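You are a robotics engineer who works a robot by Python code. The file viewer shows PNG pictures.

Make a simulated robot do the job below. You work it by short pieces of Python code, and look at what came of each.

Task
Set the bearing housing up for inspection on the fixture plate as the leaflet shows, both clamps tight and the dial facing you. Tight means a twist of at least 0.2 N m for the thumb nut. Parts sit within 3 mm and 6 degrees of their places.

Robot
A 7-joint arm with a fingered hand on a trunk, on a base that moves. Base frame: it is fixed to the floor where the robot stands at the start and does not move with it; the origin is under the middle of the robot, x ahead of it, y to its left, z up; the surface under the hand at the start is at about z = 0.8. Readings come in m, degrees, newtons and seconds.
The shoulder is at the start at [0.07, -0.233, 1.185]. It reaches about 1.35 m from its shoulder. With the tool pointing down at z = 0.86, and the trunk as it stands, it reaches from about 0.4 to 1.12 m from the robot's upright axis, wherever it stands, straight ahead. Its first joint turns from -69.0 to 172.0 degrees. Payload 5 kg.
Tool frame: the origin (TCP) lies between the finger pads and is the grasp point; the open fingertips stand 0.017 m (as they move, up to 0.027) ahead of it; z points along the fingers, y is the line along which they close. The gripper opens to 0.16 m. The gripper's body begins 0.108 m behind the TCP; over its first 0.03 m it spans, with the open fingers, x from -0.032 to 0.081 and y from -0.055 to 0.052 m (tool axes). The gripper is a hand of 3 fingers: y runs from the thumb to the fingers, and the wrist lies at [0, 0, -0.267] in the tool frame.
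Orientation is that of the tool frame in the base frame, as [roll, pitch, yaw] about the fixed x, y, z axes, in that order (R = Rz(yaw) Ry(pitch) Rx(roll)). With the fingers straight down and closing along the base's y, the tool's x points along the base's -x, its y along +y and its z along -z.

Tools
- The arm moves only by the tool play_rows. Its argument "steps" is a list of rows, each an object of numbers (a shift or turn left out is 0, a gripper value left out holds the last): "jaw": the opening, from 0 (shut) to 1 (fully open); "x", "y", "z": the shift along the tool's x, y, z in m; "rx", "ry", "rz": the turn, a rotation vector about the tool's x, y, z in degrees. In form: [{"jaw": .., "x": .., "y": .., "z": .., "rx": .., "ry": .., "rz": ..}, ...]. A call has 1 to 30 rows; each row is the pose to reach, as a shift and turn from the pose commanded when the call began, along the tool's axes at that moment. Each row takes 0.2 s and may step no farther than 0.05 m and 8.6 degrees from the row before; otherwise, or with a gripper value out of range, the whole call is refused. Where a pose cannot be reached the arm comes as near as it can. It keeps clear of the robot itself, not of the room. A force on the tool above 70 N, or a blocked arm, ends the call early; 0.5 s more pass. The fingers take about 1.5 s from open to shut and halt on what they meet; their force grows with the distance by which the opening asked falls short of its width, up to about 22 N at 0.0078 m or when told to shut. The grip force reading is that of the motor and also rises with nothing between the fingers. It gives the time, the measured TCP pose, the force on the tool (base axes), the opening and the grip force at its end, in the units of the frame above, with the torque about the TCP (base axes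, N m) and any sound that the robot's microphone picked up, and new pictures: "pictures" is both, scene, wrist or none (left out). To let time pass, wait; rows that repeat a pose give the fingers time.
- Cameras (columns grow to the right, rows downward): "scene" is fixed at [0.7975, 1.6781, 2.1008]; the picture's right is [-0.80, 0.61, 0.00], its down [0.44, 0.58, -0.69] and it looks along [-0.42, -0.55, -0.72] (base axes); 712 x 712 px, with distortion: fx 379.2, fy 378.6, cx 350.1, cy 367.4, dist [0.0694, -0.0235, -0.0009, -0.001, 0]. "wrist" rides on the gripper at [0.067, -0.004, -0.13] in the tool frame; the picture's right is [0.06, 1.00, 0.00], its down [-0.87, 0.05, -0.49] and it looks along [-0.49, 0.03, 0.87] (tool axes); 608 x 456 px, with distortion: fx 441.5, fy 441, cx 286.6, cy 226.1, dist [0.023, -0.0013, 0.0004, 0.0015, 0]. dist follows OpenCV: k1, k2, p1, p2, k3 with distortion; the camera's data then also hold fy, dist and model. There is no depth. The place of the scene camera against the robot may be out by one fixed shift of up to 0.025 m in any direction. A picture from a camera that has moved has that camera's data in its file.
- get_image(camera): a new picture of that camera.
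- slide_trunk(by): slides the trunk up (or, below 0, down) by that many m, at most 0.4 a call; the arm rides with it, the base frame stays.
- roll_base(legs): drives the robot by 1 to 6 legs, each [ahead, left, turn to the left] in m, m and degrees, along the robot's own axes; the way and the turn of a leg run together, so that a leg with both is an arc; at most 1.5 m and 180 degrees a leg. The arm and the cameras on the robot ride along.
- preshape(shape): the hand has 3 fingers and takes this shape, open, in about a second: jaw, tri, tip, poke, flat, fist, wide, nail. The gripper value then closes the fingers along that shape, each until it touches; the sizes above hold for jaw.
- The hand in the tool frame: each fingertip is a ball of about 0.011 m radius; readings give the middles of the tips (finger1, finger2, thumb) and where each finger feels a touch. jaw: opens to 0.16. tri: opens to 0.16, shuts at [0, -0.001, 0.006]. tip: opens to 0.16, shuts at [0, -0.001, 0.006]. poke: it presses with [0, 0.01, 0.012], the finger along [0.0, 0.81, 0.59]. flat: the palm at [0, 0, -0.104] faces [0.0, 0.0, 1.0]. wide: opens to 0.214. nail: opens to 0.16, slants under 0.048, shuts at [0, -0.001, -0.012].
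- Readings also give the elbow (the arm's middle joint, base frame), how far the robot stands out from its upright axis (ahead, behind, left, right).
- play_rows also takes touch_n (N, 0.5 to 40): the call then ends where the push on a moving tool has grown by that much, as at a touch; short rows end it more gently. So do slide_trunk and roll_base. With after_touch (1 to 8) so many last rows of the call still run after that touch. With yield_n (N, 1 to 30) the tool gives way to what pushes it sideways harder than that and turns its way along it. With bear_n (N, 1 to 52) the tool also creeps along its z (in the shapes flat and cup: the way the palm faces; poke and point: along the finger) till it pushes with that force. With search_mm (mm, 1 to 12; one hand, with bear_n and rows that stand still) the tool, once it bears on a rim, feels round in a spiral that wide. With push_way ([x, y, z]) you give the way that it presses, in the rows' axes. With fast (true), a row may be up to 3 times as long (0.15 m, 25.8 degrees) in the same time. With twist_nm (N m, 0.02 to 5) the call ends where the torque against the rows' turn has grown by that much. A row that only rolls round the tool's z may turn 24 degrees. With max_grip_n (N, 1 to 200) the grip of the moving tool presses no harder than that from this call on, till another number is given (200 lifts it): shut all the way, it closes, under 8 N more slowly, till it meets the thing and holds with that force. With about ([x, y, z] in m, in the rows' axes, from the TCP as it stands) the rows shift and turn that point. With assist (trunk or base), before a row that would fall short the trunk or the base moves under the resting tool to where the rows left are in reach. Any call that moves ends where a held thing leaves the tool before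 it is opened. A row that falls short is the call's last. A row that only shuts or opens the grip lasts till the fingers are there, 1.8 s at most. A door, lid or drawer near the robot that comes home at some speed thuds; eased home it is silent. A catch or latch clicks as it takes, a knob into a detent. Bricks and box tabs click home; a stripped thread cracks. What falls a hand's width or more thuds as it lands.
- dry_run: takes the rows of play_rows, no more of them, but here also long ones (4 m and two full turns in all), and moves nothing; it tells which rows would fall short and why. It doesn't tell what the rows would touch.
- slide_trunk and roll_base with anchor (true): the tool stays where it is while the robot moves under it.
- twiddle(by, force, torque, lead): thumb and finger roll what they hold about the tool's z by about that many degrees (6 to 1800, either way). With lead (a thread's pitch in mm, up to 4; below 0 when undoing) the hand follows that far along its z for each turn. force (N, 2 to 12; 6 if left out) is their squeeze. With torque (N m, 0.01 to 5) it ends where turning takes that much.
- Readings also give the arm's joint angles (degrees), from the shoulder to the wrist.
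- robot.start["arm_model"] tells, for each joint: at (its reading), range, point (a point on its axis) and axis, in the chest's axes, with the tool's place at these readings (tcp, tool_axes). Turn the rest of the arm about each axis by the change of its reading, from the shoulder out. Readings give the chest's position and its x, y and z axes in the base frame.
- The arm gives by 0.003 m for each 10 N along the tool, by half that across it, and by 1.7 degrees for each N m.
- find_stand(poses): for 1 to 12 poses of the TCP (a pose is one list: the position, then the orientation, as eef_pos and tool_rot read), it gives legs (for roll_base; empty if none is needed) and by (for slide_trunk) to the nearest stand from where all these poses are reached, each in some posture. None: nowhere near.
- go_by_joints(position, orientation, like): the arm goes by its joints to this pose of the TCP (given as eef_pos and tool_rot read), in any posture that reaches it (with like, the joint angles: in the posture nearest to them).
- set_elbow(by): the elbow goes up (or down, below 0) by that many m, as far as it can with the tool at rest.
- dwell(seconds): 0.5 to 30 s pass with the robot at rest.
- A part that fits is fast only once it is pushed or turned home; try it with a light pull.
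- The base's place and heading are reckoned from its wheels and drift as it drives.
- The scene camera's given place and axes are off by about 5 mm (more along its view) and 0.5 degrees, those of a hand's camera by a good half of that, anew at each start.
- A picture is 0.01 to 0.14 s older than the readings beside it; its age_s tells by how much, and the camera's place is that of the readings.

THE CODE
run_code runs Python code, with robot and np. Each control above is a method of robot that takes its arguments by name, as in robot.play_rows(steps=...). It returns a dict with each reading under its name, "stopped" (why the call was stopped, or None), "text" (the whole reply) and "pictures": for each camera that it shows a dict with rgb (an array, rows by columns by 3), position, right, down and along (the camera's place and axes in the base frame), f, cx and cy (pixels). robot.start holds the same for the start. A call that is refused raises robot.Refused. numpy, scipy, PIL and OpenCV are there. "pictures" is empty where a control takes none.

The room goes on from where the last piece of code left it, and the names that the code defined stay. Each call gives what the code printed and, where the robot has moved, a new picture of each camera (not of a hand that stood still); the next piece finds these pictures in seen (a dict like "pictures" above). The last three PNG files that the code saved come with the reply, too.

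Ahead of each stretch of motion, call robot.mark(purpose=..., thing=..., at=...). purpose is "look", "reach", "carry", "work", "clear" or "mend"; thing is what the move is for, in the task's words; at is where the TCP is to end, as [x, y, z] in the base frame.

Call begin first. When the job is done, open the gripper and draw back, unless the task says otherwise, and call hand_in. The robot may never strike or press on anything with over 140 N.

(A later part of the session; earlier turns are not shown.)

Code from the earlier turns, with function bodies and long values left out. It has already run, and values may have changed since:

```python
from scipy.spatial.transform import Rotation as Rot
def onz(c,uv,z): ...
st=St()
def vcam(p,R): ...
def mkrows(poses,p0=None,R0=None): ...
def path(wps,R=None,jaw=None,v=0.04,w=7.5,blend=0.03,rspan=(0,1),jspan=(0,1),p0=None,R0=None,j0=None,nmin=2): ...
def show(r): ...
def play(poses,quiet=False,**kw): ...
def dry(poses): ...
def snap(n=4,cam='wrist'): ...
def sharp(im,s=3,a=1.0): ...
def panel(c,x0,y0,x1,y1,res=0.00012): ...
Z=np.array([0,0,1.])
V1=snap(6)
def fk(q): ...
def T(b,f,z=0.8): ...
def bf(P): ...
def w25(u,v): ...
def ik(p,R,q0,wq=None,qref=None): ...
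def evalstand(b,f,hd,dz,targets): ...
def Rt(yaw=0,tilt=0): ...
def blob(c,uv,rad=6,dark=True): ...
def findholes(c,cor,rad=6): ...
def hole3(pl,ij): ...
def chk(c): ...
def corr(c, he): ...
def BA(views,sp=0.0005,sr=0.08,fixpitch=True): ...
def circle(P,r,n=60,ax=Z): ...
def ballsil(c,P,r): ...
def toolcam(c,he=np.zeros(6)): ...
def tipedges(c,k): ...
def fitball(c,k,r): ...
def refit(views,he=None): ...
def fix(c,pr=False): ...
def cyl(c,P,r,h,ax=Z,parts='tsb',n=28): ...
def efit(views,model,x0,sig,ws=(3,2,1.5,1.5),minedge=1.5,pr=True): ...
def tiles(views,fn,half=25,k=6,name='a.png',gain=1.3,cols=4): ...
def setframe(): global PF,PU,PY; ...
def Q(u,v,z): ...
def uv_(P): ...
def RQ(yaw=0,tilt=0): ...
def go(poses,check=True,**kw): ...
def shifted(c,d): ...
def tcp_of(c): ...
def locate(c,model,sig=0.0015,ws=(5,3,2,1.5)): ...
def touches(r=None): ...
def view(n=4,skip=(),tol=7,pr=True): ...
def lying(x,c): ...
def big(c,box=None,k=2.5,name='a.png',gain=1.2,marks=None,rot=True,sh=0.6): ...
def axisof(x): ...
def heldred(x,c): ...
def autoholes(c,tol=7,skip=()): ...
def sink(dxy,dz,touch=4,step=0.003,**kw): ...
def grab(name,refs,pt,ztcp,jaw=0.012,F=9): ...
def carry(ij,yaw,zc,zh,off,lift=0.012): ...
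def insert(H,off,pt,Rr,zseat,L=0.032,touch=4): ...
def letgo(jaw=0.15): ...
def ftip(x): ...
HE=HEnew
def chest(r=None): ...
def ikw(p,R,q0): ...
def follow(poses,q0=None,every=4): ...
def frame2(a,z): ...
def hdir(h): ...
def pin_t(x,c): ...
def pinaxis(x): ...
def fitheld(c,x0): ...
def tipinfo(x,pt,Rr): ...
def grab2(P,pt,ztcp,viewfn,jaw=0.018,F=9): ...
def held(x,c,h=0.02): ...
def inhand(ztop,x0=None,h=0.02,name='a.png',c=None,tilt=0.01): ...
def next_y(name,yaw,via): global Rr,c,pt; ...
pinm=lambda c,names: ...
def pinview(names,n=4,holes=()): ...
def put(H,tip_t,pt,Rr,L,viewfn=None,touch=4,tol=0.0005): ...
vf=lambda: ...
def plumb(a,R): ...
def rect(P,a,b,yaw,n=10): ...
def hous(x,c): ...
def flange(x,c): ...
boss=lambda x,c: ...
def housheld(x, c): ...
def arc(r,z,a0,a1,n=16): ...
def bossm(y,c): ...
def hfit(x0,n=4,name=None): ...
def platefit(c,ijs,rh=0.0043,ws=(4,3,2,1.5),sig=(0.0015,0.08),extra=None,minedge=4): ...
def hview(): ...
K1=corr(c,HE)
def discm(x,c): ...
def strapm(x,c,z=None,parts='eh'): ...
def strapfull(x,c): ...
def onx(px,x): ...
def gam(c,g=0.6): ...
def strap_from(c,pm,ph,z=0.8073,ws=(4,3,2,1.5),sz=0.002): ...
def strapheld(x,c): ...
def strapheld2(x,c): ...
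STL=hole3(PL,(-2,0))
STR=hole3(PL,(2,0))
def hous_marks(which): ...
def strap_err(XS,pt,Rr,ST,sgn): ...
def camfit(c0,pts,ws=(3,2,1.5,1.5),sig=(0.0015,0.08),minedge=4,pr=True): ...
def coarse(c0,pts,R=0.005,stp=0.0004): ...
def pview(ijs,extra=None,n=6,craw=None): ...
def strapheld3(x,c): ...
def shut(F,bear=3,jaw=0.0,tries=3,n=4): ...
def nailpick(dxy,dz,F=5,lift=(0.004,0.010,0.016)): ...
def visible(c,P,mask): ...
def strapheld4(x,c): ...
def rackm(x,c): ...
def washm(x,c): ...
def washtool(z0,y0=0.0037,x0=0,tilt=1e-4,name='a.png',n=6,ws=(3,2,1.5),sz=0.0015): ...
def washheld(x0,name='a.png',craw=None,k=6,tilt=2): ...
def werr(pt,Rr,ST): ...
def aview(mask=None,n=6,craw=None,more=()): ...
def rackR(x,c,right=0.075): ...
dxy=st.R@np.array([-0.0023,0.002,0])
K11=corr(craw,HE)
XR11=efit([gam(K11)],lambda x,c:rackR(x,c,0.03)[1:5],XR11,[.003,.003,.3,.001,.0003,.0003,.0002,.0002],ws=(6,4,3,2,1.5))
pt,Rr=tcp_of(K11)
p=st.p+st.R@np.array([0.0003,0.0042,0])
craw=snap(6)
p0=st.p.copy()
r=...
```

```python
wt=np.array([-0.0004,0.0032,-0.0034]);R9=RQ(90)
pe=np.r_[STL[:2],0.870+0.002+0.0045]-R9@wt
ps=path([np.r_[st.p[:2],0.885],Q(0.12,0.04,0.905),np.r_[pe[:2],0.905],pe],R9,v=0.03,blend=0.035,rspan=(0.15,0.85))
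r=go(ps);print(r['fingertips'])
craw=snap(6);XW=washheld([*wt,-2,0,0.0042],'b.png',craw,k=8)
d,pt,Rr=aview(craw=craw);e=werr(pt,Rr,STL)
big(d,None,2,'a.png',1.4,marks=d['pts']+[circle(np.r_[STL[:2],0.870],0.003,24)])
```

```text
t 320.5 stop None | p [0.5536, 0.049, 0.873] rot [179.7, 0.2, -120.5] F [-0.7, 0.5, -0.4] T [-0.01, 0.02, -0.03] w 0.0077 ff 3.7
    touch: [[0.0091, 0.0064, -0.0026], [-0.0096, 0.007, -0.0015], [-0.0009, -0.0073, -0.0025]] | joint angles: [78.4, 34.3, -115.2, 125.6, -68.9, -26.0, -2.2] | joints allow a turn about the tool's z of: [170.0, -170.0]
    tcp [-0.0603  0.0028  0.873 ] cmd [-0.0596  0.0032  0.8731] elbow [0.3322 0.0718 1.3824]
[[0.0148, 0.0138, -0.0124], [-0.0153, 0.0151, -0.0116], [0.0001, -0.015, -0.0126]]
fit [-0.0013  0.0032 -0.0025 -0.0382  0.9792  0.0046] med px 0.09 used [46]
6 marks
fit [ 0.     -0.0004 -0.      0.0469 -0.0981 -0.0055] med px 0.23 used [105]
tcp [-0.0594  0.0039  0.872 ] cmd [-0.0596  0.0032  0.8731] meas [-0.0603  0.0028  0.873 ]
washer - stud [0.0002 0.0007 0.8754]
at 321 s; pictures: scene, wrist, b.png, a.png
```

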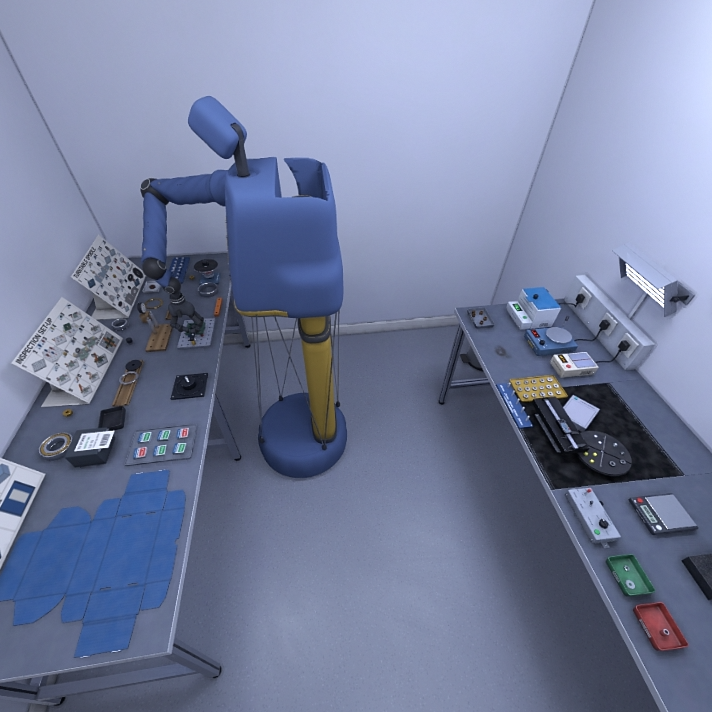

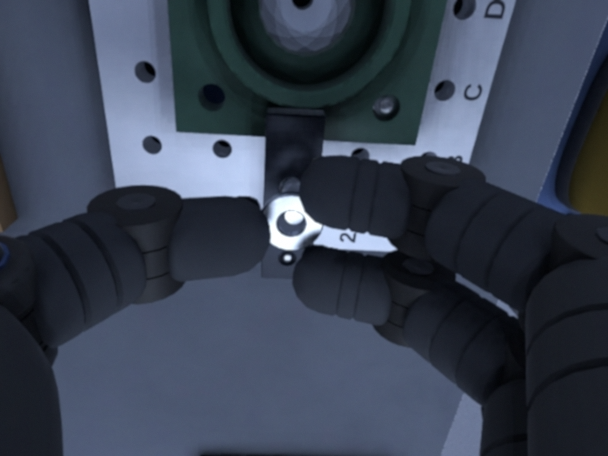

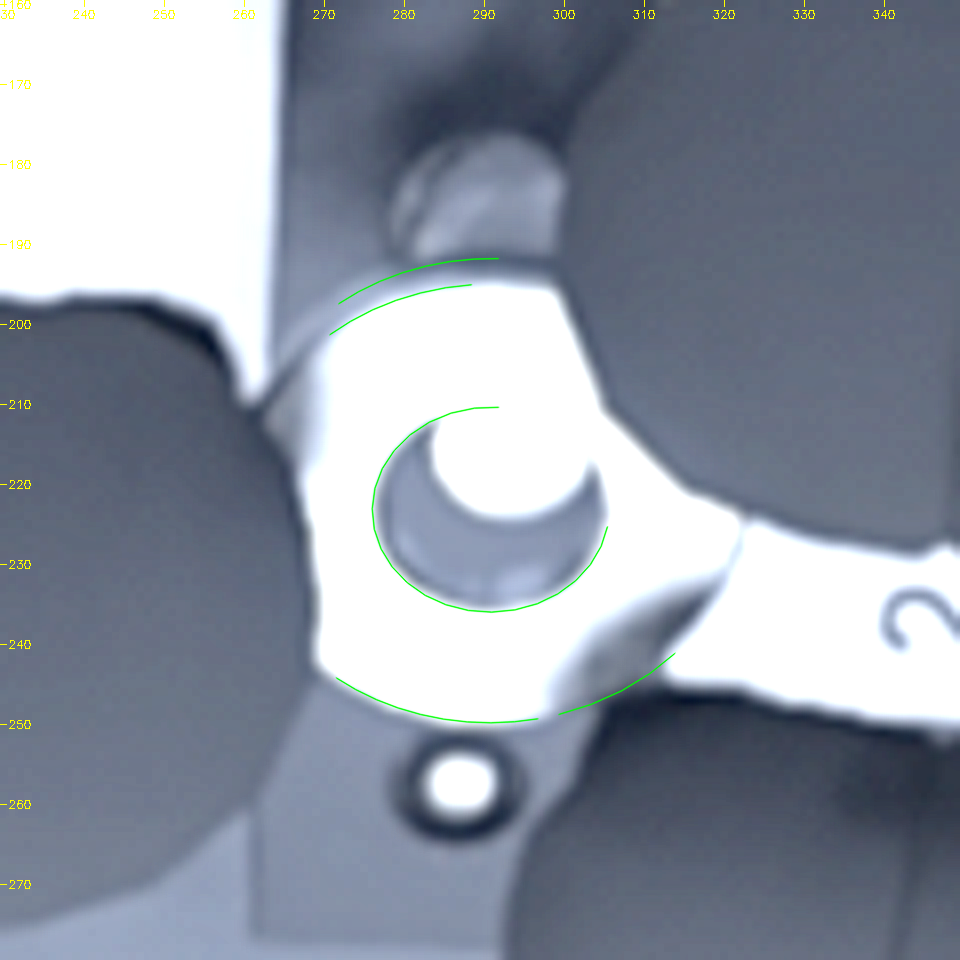

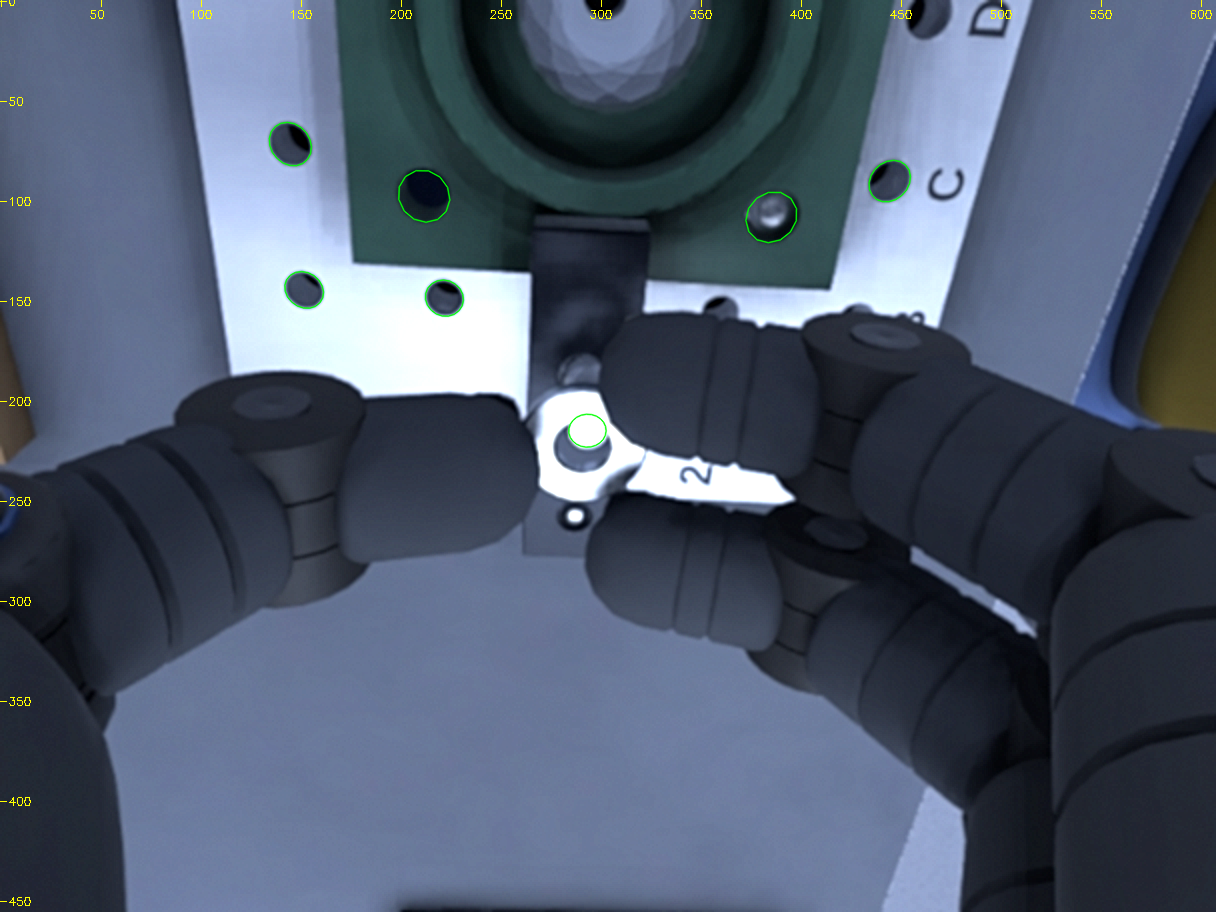

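```python
wt=np.array([-0.0007,0.0032,-0.0031]);e=werr(pt,Rr,STL)
robot.mark(purpose='work',thing=st.thing,at=(st.p-Z*0.024).tolist())
p=st.p-e*[1,1,0]*0.8
r=go([(p-Z*k,st.R) for k in (0.001,0.0025,0.004,0.0055,0.007,0.009,0.012,0.015,0.018,0.021,0.023,0.025)],touch_n=2.5)
print(r['fingertips'])
d,pt,Rr=aview();e=werr(pt,Rr,STL)
big(gam(d),(220,140,370,290),6,'b.png',1.1,marks=[circle(np.r_[STL[:2],0.870],0.003,24)])
```

```text
washer - stud [-0.0001  0.0007  0.8751]
t 322.8 stop stopped in row 9: the force on the tool changed by as much as was asked; the commanded pose now lies on the row's line, as far along as the tool got | p [0.5545, 0.0487, 0.8617] rot [179.8, 0.1, -120.8] F [0.0, 1.3, 0.0] T [0.03, 0.0, 0.0] w 0.006 ff 3.2
    touch: [[0.0093, 0.0084, -0.0039], [-0.0087, 0.0088, -0.0041], [-0.0009, -0.0061, -0.0029]] | joint angles: [77.4, 34.3, -115.4, 124.6, -68.1, -26.8, -3.3] | joints allow a turn about the tool's z of: [180.0, -170.0] | stopped in row 9: the force on the tool changed by as much as was asked; the commanded pose now lies on the row's line, as far along as the tool got
    tcp [-0.0605  0.0037  0.8617] cmd [-0.0605  0.0037  0.8617] elbow [0.3329 0.0732 1.374 ]
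[[0.0147, 0.0124, -0.012], [-0.0148, 0.0139, -0.0124], [-0.0001, -0.0135, -0.0132]]
4 marks
fit [ 0.0003 -0.0009  0.0002  0.2274  0.0476  0.1665] med px 0.25 used [67]
tcp [-0.0591  0.0044  0.8597] cmd [-0.0605  0.0037  0.8617] meas [-0.0605  0.0037  0.8617]
washer - stud [0.0002 0.0012 0.8628]
at 323 s; pictures: scene, wrist, b.png
```

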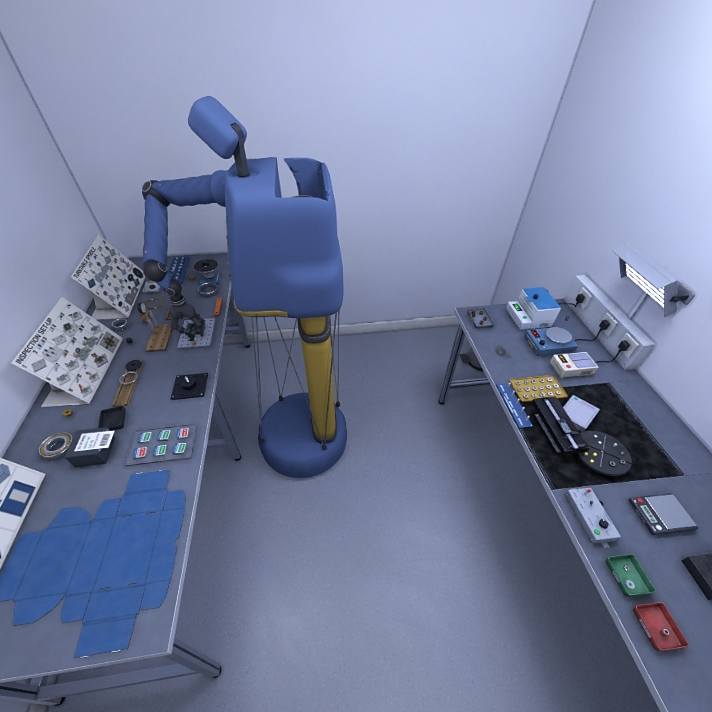

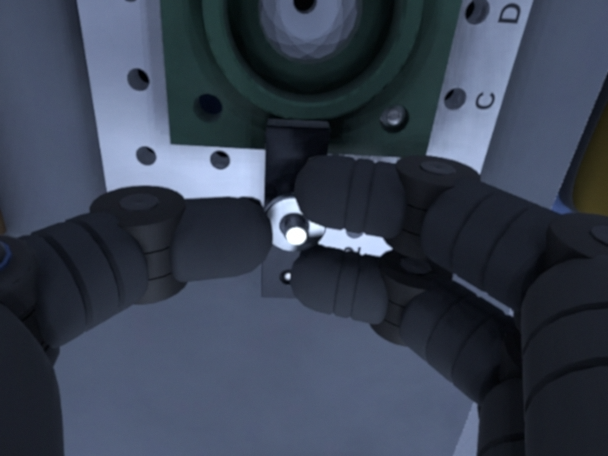

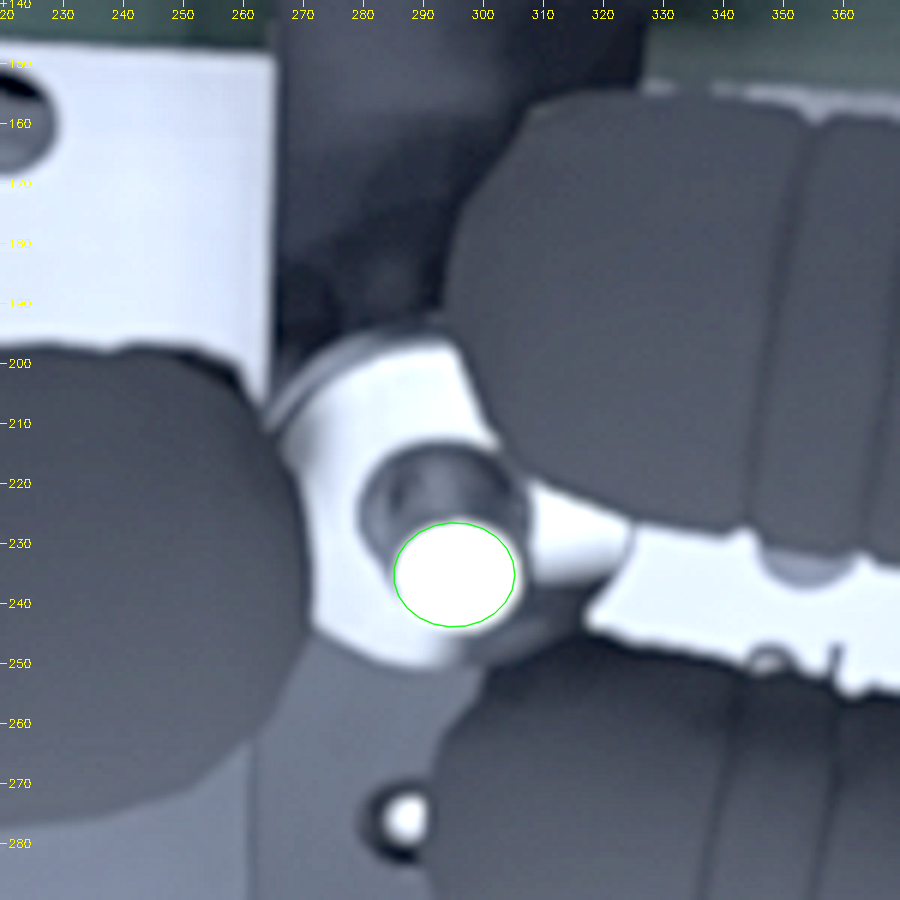

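```python
r=sink(-e*0.6,-(e[2]-0.8518)-0.002,touch=3.5,step=0.003);print(r['fingertips'])
d,pt,Rr=aview();e=werr(pt,Rr,STL)
robot.mark(purpose='clear',thing=st.thing,at=(st.p+Z*0.05).tolist())
assert e[2]<0.856
go([(st.p+Z*0.001,st.R,0.12)],quiet=True,max_grip_n=200)
for z in (0.8055,0.8095,0.8135):print('nut',uv_(onz(V1,np.array([89.,217.]),z)),uv_(onz(V1,np.array([77.5,217.]),z)),uv_(onz(V1,np.array([100.6,217.]),z)))
for px in [(90,315),(394,328),(380,400)]:print('tray',uv_(onz(K1,np.array(px,float),0.8075)))
for px in [(132,253),(26,258)]:print('tray V1',uv_(onz(V1,np.array(px,float),0.8075)))
print('pins',[np.round(uv_(onz(K1,np.array(px,float),0.82)),3) for px in [(360,363),(320,361),(283,360)]],[np.round(uv_(onz(V1,np.array(px,float),0.82)),3) for px in [(104,282),(72,284),(43,286)]])
big(gam(d),(220,140,370,290),5,'b.png',1.1)
big(V1,(60,190,120,245),14,'a.png',1.3)
```

```text
t 324.6 stop stopped in row 5: the force on the tool changed by as much as was asked; the commanded pose now lies on the row's line, as far along as the tool got | p [0.5533, 0.0494, 0.8515] rot [179.8, 0.3, -120.5] F [-0.4, -0.4, 1.7] T [0.01, -0.01, -0.01] w 0.0059 ff 3.4
    touch: [[0.0102, 0.008, -0.0031], [-0.0104, 0.0095, -0.0038], [-0.0002, -0.0071, -0.0028]] | joint angles: [76.4, 34.2, -115.5, 123.7, -67.5, -27.5, -4.2] | joints allow a turn about the tool's z of: [180.0, -170.0] | stopped in row 5: the force on the tool changed by as much as was asked; the commanded pose now lies on the row's line, as far along as the tool got
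    tcp [-0.0605  0.0023  0.8515] cmd [-0.0605  0.0023  0.8515] elbow [0.3308 0.07   1.3653]
[[0.0147, 0.0124, -0.012], [-0.0151, 0.0121, -0.0113], [-0.0003, -0.015, -0.015]]
4 marks
fit [ 0.0004  0.0001 -0.      0.0363  0.0318  0.0302] med px 0.17 used [65]
tcp [-0.0597  0.0034  0.8496] cmd [-0.0605  0.0023  0.8515] meas [-0.0605  0.0023  0.8515]
washer - stud [-0.0004  0.0002  0.8527]
nut [0.5264 0.1072 0.8055] [0.5405 0.1065 0.8055] [0.5121 0.108  0.8055]
nut [0.5247 0.1067 0.8095] [0.5387 0.106  0.8095] [0.5105 0.1074 0.8095]
nut [0.523  0.1061 0.8135] [0.5369 0.1054 0.8135] [0.5089 0.1069 0.8135]
tray [0.7685 0.1543 0.8075]
tray [0.486  0.1528 0.8075]
tray [0.4834 0.2512 0.8075]
tray V1 [0.4778 0.1558 0.8075]
tray V1 [0.6097 0.155  0.8075]
pins [array([0.515, 0.187, 0.82 ]), array([0.553, 0.187, 0.82 ]), array([0.588, 0.188, 0.82 ])] [array([0.512, 0.188, 0.82 ]), array([0.552, 0.189, 0.82 ]), array([0.587, 0.189, 0.82 ])]
at 325 s; pictures: scene, wrist, b.png, a.png
```

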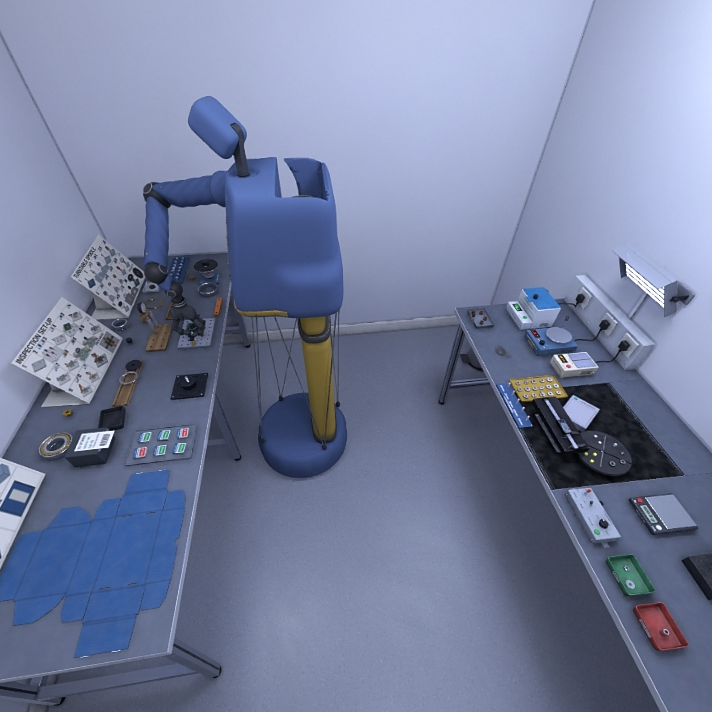

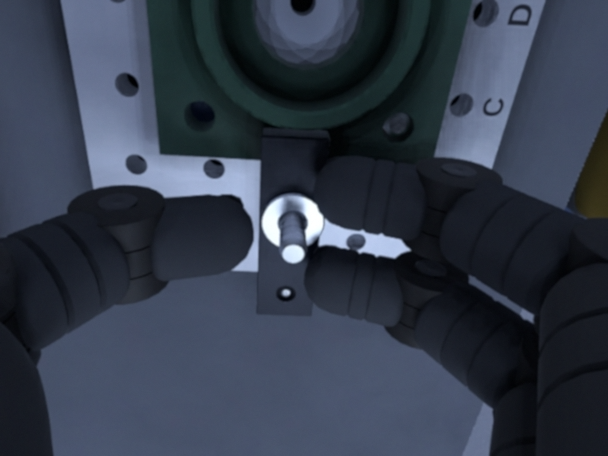

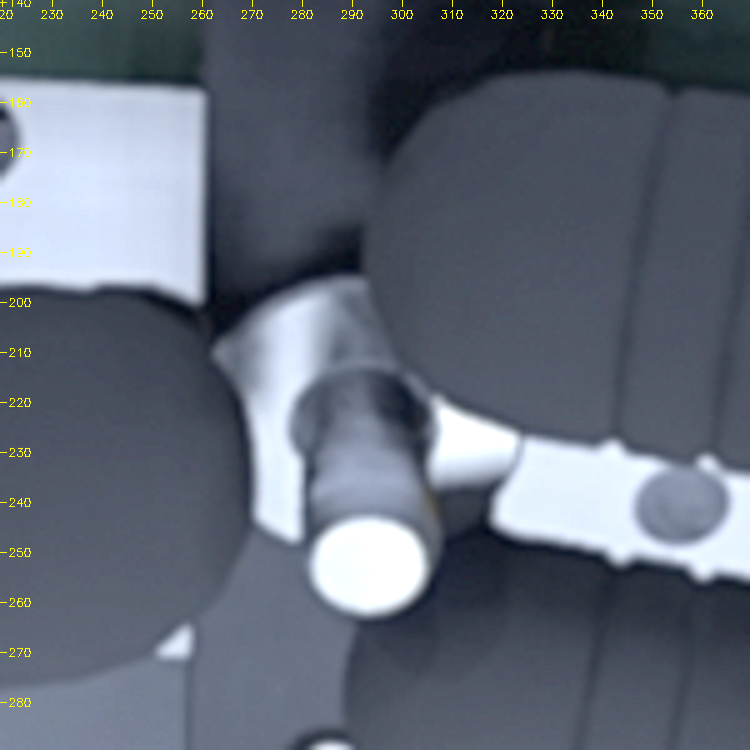

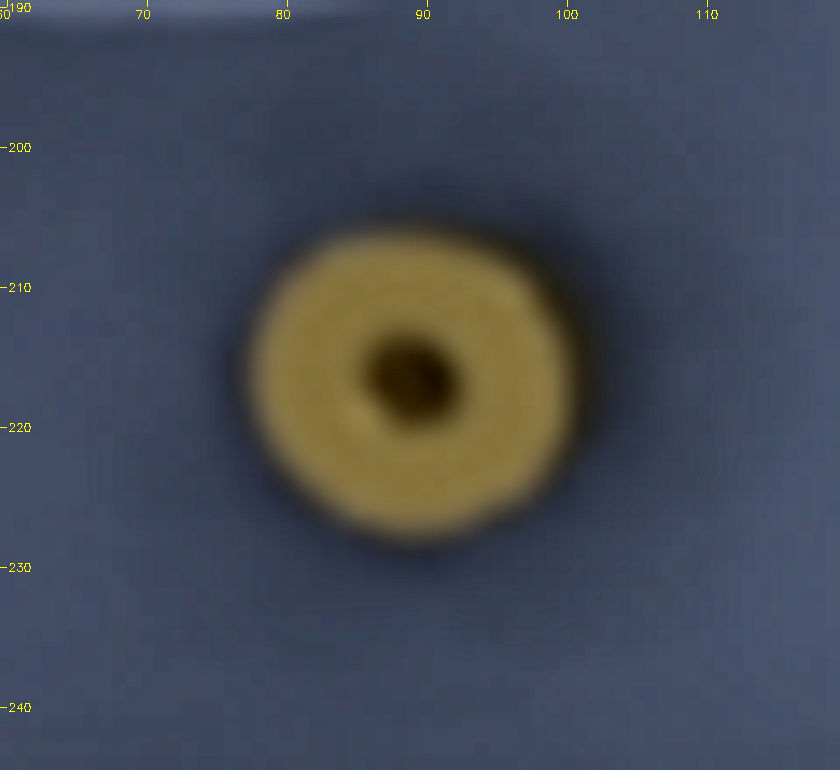

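```python
st.thing='thumb nut'
Rn=RQ(168);N1=Q(0.527,0.106,0.8095)
pe=N1-Rn@np.array([0,0.003,0]);pe[2]=0.835
robot.mark(purpose='reach',thing=st.thing,at=np.r_[pe[:2],0.80].tolist())
ps=path([np.r_[st.p[:2],0.91],Q(0.25,0.08,0.935),np.r_[pe[:2],0.935]+PF*0.012,pe],Rn,jaw=0.23,v=0.042,blend=0.04,rspan=(0.1,0.7),jspan=(0.1,0.5))
follow(ps,every=6)
r=go(ps);print(r['fingertips'])
c=snap(6);K12=corr(c,HE);big(K12,None,2,'a.png',1.6,marks=[circle(N1,0.014)])
```

```text
0 [  78.   35. -115.  125.  -68.  -26.   -4.] err 0.0 [0.3385 0.0708 1.3763]
6 [  87.   59. -117.  124.  -66.  -17.  -62.] err 0.0 [ 0.5123 -0.0718  1.4602]
12 [  93.   75. -120.  107.  -64.   -7. -139.] err 0.0 [ 0.5863 -0.2076  1.4852]
18 [  85.   73. -123.   88.  -52.   -0. -154.] err 0.0 [ 0.582  -0.1995  1.4574]
t 329.6 stop None | p [0.3451, -0.5074, 0.8342] rot [179.8, -0.1, -42.7] F [0.3, 0.6, 0.6] T [0.01, 0.0, 0.01] w 0.0354 ff 0.0
    joint angles: [85.1, 73.8, -122.7, 89.4, -52.7, -1.6, -153.1] | joints allow a turn about the tool's z of: [330.0, -20.0]
    tcp [0.5247 0.1064 0.8342] cmd [0.5241 0.1066 0.835 ] elbow [ 0.5827 -0.2055  1.4601]
[[0.015, 0.0289, -0.0122], [-0.015, 0.0292, -0.0119], [-0.0005, -0.0297, -0.0127]]
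at 330 s; pictures: scene, wrist, a.png
```

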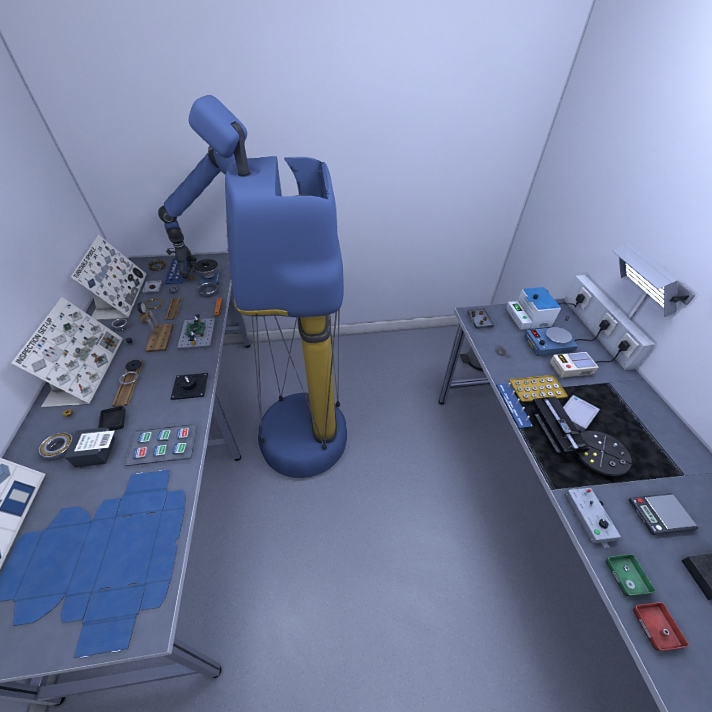

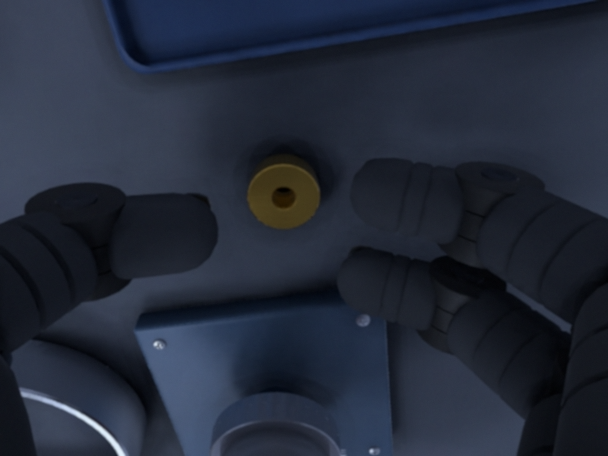

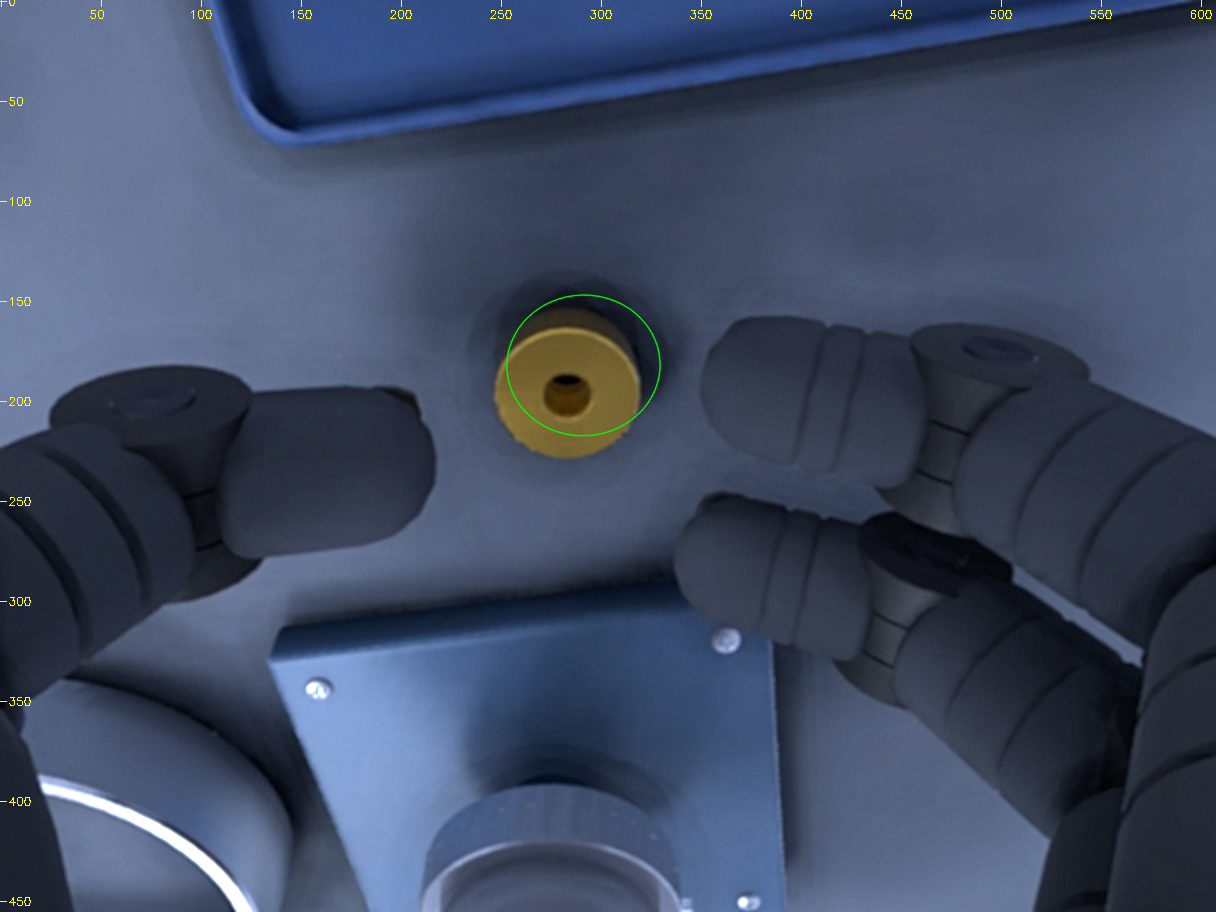

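```python
def nutm(x,c): P=Q(x[0],x[1],x[5]+x[2]);return cyl(c,P,x[3],x[2],parts='tb',n=40)+[circle(P,x[4],24)]
A=uv_(onz(K12,np.array([283.5,196.5]),0.811))
XN=efit([gam(K12)],nutm,[A[0],A[1],0.011,0.013,0.0043,0.7995],[.002,.002,.003,.002,.001,1e-5],ws=(4,3,2,1.5))
big(gam(K12),(230,140,340,240),9,'a.png',1.3,marks=nutm(XN,K12))
for px in [(135,330),(330,303),(159,344),(362,320)]:print(uv_(onz(K12,np.array(px,float),0.8095)))
pt,Rr=tcp_of(K12);m=Rr.T@(Q(XN[0],XN[1],XN[5]+XN[2])-pt);print(m)
```

```text
fit [0.5232 0.1009 0.0098 0.0135 0.0043 0.7995] med px 0.14 used [84]
[0.4486 0.0465 0.8095]
[0.5354 0.0485 0.8095]
[0.4566 0.0368 0.8095]
[0.5483 0.037  0.8095]
[-0.0056  0.0009  0.0253]
at 330 s; pictures: a.png
```

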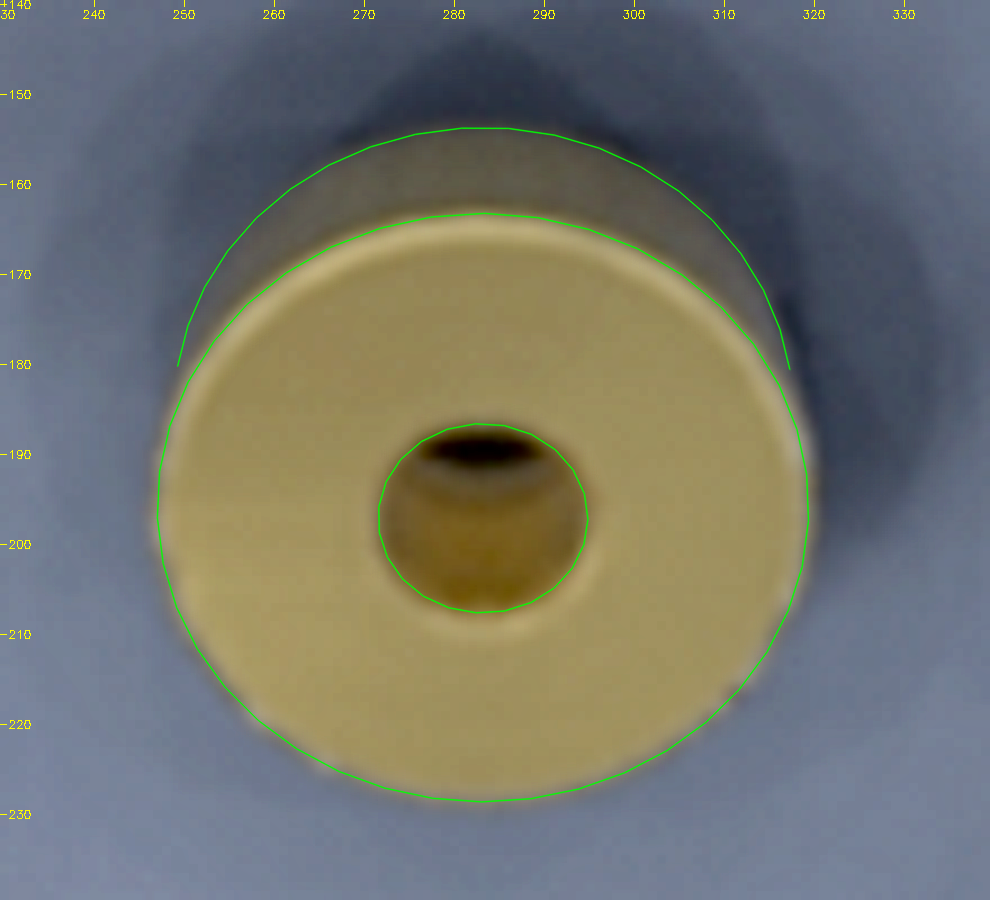

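```python
p=st.p+st.R@np.array([-0.005,-0.002,0.024])
go(path([st.p+(p-st.p)*[0.9,0.9,0.4],p],v=0.01,blend=0.005),quiet=True,touch_n=4)
r=nailpick(np.zeros(3),-0.016,F=8,lift=(0.004,0.010,0.018))
def nutheld(x0,name='a.png',craw=None,k=7,tilt=2,sz=0.001,pr=True):
    craw=snap(6) if craw is None else craw;tc=toolcam(craw,HE)
    def md(x,c):
        M=Rot.from_rotvec([x[3],x[4],0],degrees=True).as_matrix()
        return [l@M.T+x[:3] for l in [arc(0.0135,0,160,225,14),arc(0.0135,0,-55,15,14),arc(0.0135,0,75,105,6),arc(0.0135,0.0098,-40,15,10),arc(0.0043,0,0,360,24)]]
    x=efit([gam(tc)],md,x0,[.002,.002,sz,tilt,tilt],ws=(5,3,2,1.5),pr=pr)
    if name:big(gam(tc),(220,150,370,300),k,name,1.3,marks=md(x,tc))
    return x
XU=nutheld([0,0.003,-0.0115,0,0])
```

```text
t 332.8 stop stopped in row 6: the force on the tool changed by as much as was asked; the commanded pose now lies on the row's line, as far along as the tool got | p [0.3428, -0.5021, 0.7996] rot [179.8, -0.2, -42.6] F [0.4, -0.4, 0.1] T [-0.02, 0.04, 0.02] w 0.0359 ff 0.0
    joint angles: [81.5, 72.3, -122.8, 87.9, -48.9, -1.8, -153.0] | joints allow a turn about the tool's z of: [330.0, -20.0] | stopped in row 6: the force on the tool changed by as much as was asked; the commanded pose now lies on the row's line, as far along as the tool got
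    tcp [0.5213 0.1018 0.7996] cmd [0.5213 0.1018 0.7996] elbow [ 0.5756 -0.1933  1.4462]
[[0.015, 0.0289, -0.0122], [-0.015, 0.0292, -0.0119], [-0.0005, -0.0297, -0.0127]]
t 334.8 stop None | p [0.3418, -0.5029, 0.7988] rot [179.8, -0.2, -42.6] F [-2.3, -0.8, 5.5] T [0.0, 0.01, 0.02] w 0.018 ff 0.9
    mean force: [-0.43, -0.3, 3.11] | touch: [[0.0141, 0.0178, -0.0055], [-0.0136, 0.013, -0.0038], [0.0004, -0.019, -0.0066]] | joint angles: [81.3, 72.2, -122.8, 87.7, -48.8, -1.7, -153.0] | joints allow a turn about the tool's z of: [330.0, -20.0]
    tcp [0.5225 0.1013 0.7988] cmd [0.5225 0.1013 0.7988] elbow [ 0.5779 -0.1918  1.444 ]
t 335.8 stop None | p [0.3421, -0.5027, 0.799] rot [179.8, -0.2, -42.7] F [-0.9, -0.4, 3.3] T [0.0, -0.01, -0.01] w 0.0147 ff 8.5
    mean force: [0.01, 0.42, 3.04] | touch: [[0.0119, 0.0143, -0.0089], [-0.0078, 0.0087, -0.0108], [0.0009, -0.0147, -0.0111]] | joint angles: [81.3, 72.3, -122.7, 87.7, -48.8, -1.7, -153.0] | joints allow a turn about the tool's z of: [330.0, -20.0]
    tcp [0.5222 0.1015 0.799 ] cmd [0.5222 0.1015 0.799 ] elbow [ 0.5779 -0.1918  1.444 ]
[[0.0145, 0.0189, -0.0124], [-0.0149, 0.0124, -0.0114], [-0.0001, -0.0209, -0.0141]]
t 336.9 stop None | p [0.3438, -0.5023, 0.8151] rot [179.8, -0.2, -42.6] F [-0.7, 0.3, -0.5] T [0.03, -0.01, -0.01] w 0.0138 ff 7.8
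    touch: [[0.0096, 0.0123, -0.0115], [-0.0084, 0.0081, -0.0116], [0.0011, -0.0118, -0.0134]] | joint angles: [82.7, 73.3, -122.1, 88.9, -50.8, -2.0, -153.1] | joints allow a turn about the tool's z of: [330.0, -20.0]
    tcp [0.521  0.1027 0.8151] cmd [0.5222 0.1015 0.817 ] elbow [ 0.5821 -0.2008  1.4526]
[[0.0152, 0.0189, -0.0118], [-0.0149, 0.0124, -0.0114], [-0.0001, -0.0215, -0.0131]]
fit [ 0.001   0.0014 -0.0109  0.3173 -0.8743] med px 0.09 used [63]
at 337 s; pictures: scene, wrist, a.png
```

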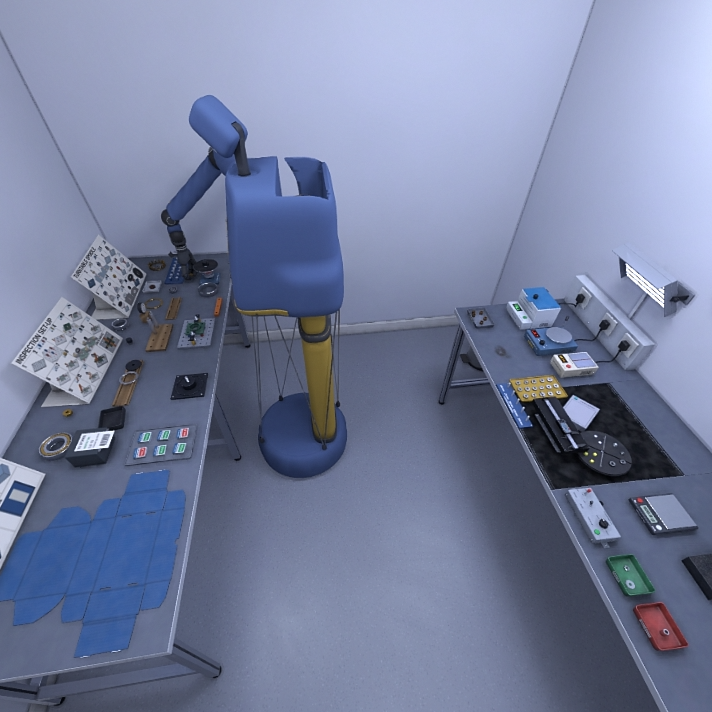

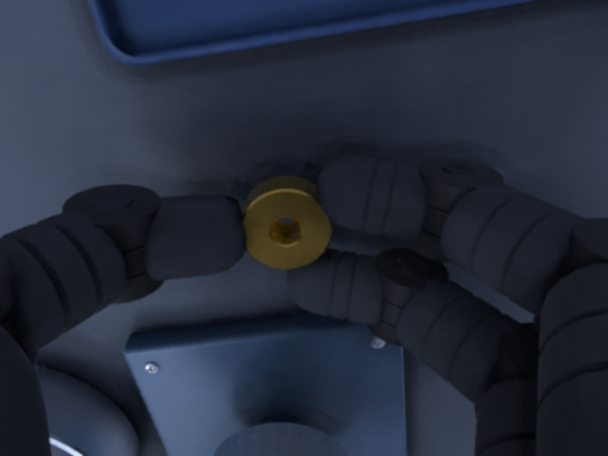

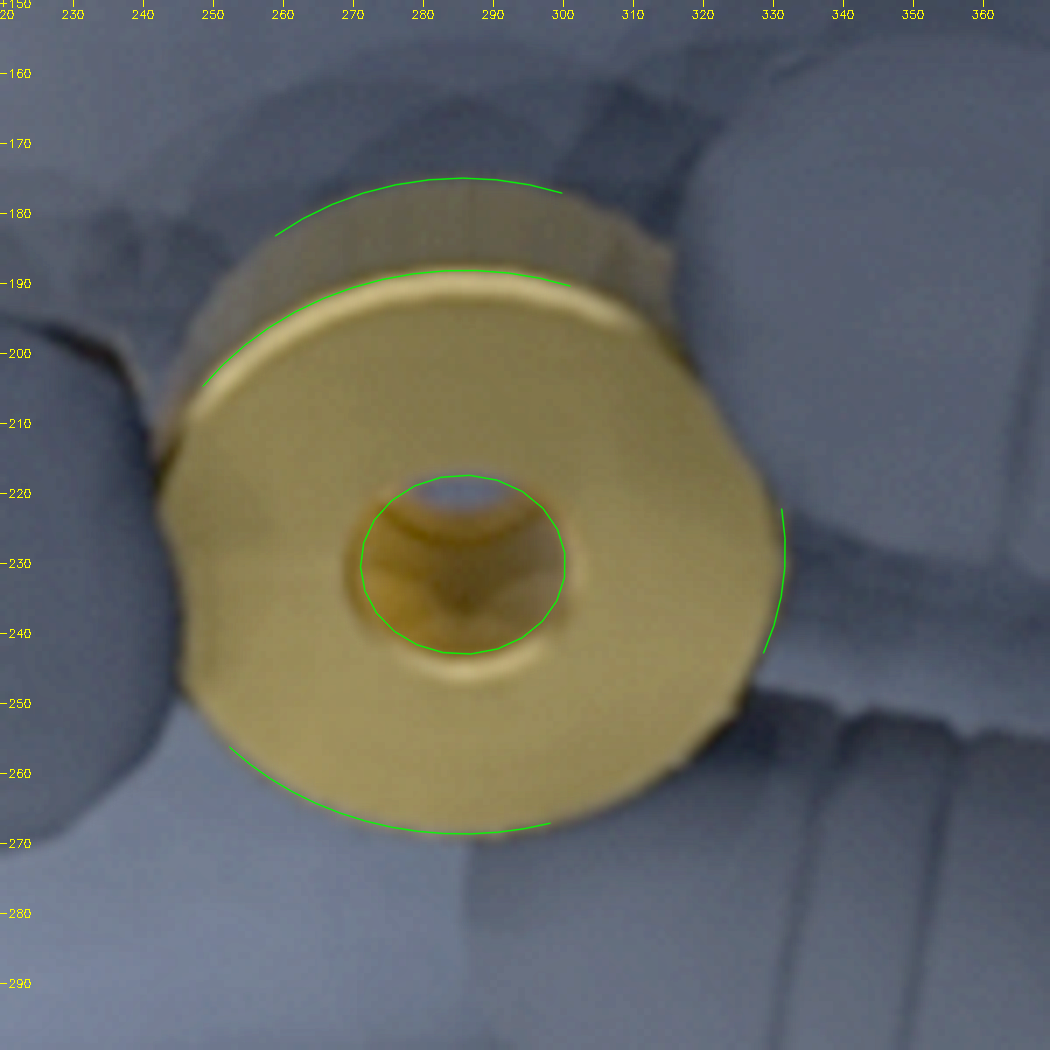

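```python
def nutmd(x,c):
    M=Rot.from_rotvec([x[3],x[4],0],degrees=True).as_matrix();h,r_,rh,ch=x[5:9]
    return [l@M.T+x[:3] for l in [arc(r_,-h+ch,160,225,14),arc(r_,-h+ch,-55,15,14),arc(r_,-h+ch,78,102,6),arc(r_,-ch,-40,15,10),arc(rh,-h+ch*0.7,120,240,12),arc(rh,-h+ch*0.7,-40,40,8),arc(rh,-0.0003,150,210,8)]]
def nutheld(x0,name='a.png',craw=None,k=7,sig=(.002,.002,.0004,1,1,.001,.0005,.0004,.0003)):
    craw=snap(6) if craw is None else craw;tc=toolcam(craw,HE)
    x=efit([gam(tc)],nutmd,x0,sig,ws=(4,3,2,1.5))
    if name:big(gam(tc),(220,150,370,300),k,name,1.3,marks=nutmd(x,tc))
    return x
XU=nutheld([0.002,0.0014,-0.001,0,0,0.012,0.0134,0.0043,0.0008],'b.png')
nb=XU[:3].copy();Rq=RQ(190)
pe=np.r_[STR[:2],0.876]-Rq@nb
robot.mark(purpose='carry',thing=st.thing,at=(pe-Z*0.006).tolist())
ps=path([np.r_[st.p[:2],0.93]+PF*0.01,Q(0.25,0.07,0.93),np.r_[pe[:2],0.915],pe],Rq,v=0.035,blend=0.04,rspan=(0.3,0.9))
r=go(ps);print(r['fingertips'])
MASK=[(0,180,275,300),(0,300,135,456),(286,150,608,345),(385,345,608,456),(238,170,335,275)]
craw=snap(6);d,pt,Rr=aview(craw=craw)
def nerr(pt,Rr,ST):
    e=pt+Rr@nb-np.r_[ST[:2],0];print('nut bottom - stud',np.round([e@PU,e@PF,e[2]],4));return e
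e=nerr(pt,Rr,STR)
big(d,None,2,'a.png',1.4,marks=d['pts']+[circle(np.r_[STR[:2],0.870],0.003,24)])
```

```text
fit [ 0.0023  0.0012 -0.001   0.4926 -3.9077  0.0161  0.0127  0.0041  0.0025] med px 0.18 used [71]
t 341.3 stop None | p [0.4887, -0.0513, 0.8742] rot [-179.7, 0.1, -20.6] F [0.7, 0.2, -0.4] T [-0.02, 0.05, -0.02] w 0.014 ff 8.1
    touch: [[0.0106, 0.0122, -0.0114], [-0.007, 0.0087, -0.0118], [0.0017, -0.0109, -0.0136]] | joint angles: [81.2, 48.5, -119.6, 127.8, -63.3, -26.2, -116.2] | joints allow a turn about the tool's z of: [290.0, -50.0]
    tcp [ 0.059  -0.002   0.8742] cmd [ 0.0593 -0.0025  0.875 ] elbow [ 0.4456 -0.0005  1.4162]
[[0.0151, 0.0184, -0.0125], [-0.0149, 0.0124, -0.0114], [-0.0001, -0.0215, -0.0131]]
5 marks
fit [-0.0007 -0.001   0.0003  0.1959 -0.2327  0.0218] med px 0.27 used [84]
tcp [ 0.0585 -0.0015  0.8733] cmd [ 0.0593 -0.0025  0.875 ] meas [ 0.059  -0.002   0.8742]
nut bottom - stud [-0.0007  0.0009  0.8743]
at 341 s; pictures: scene, wrist, b.png, a.png
```

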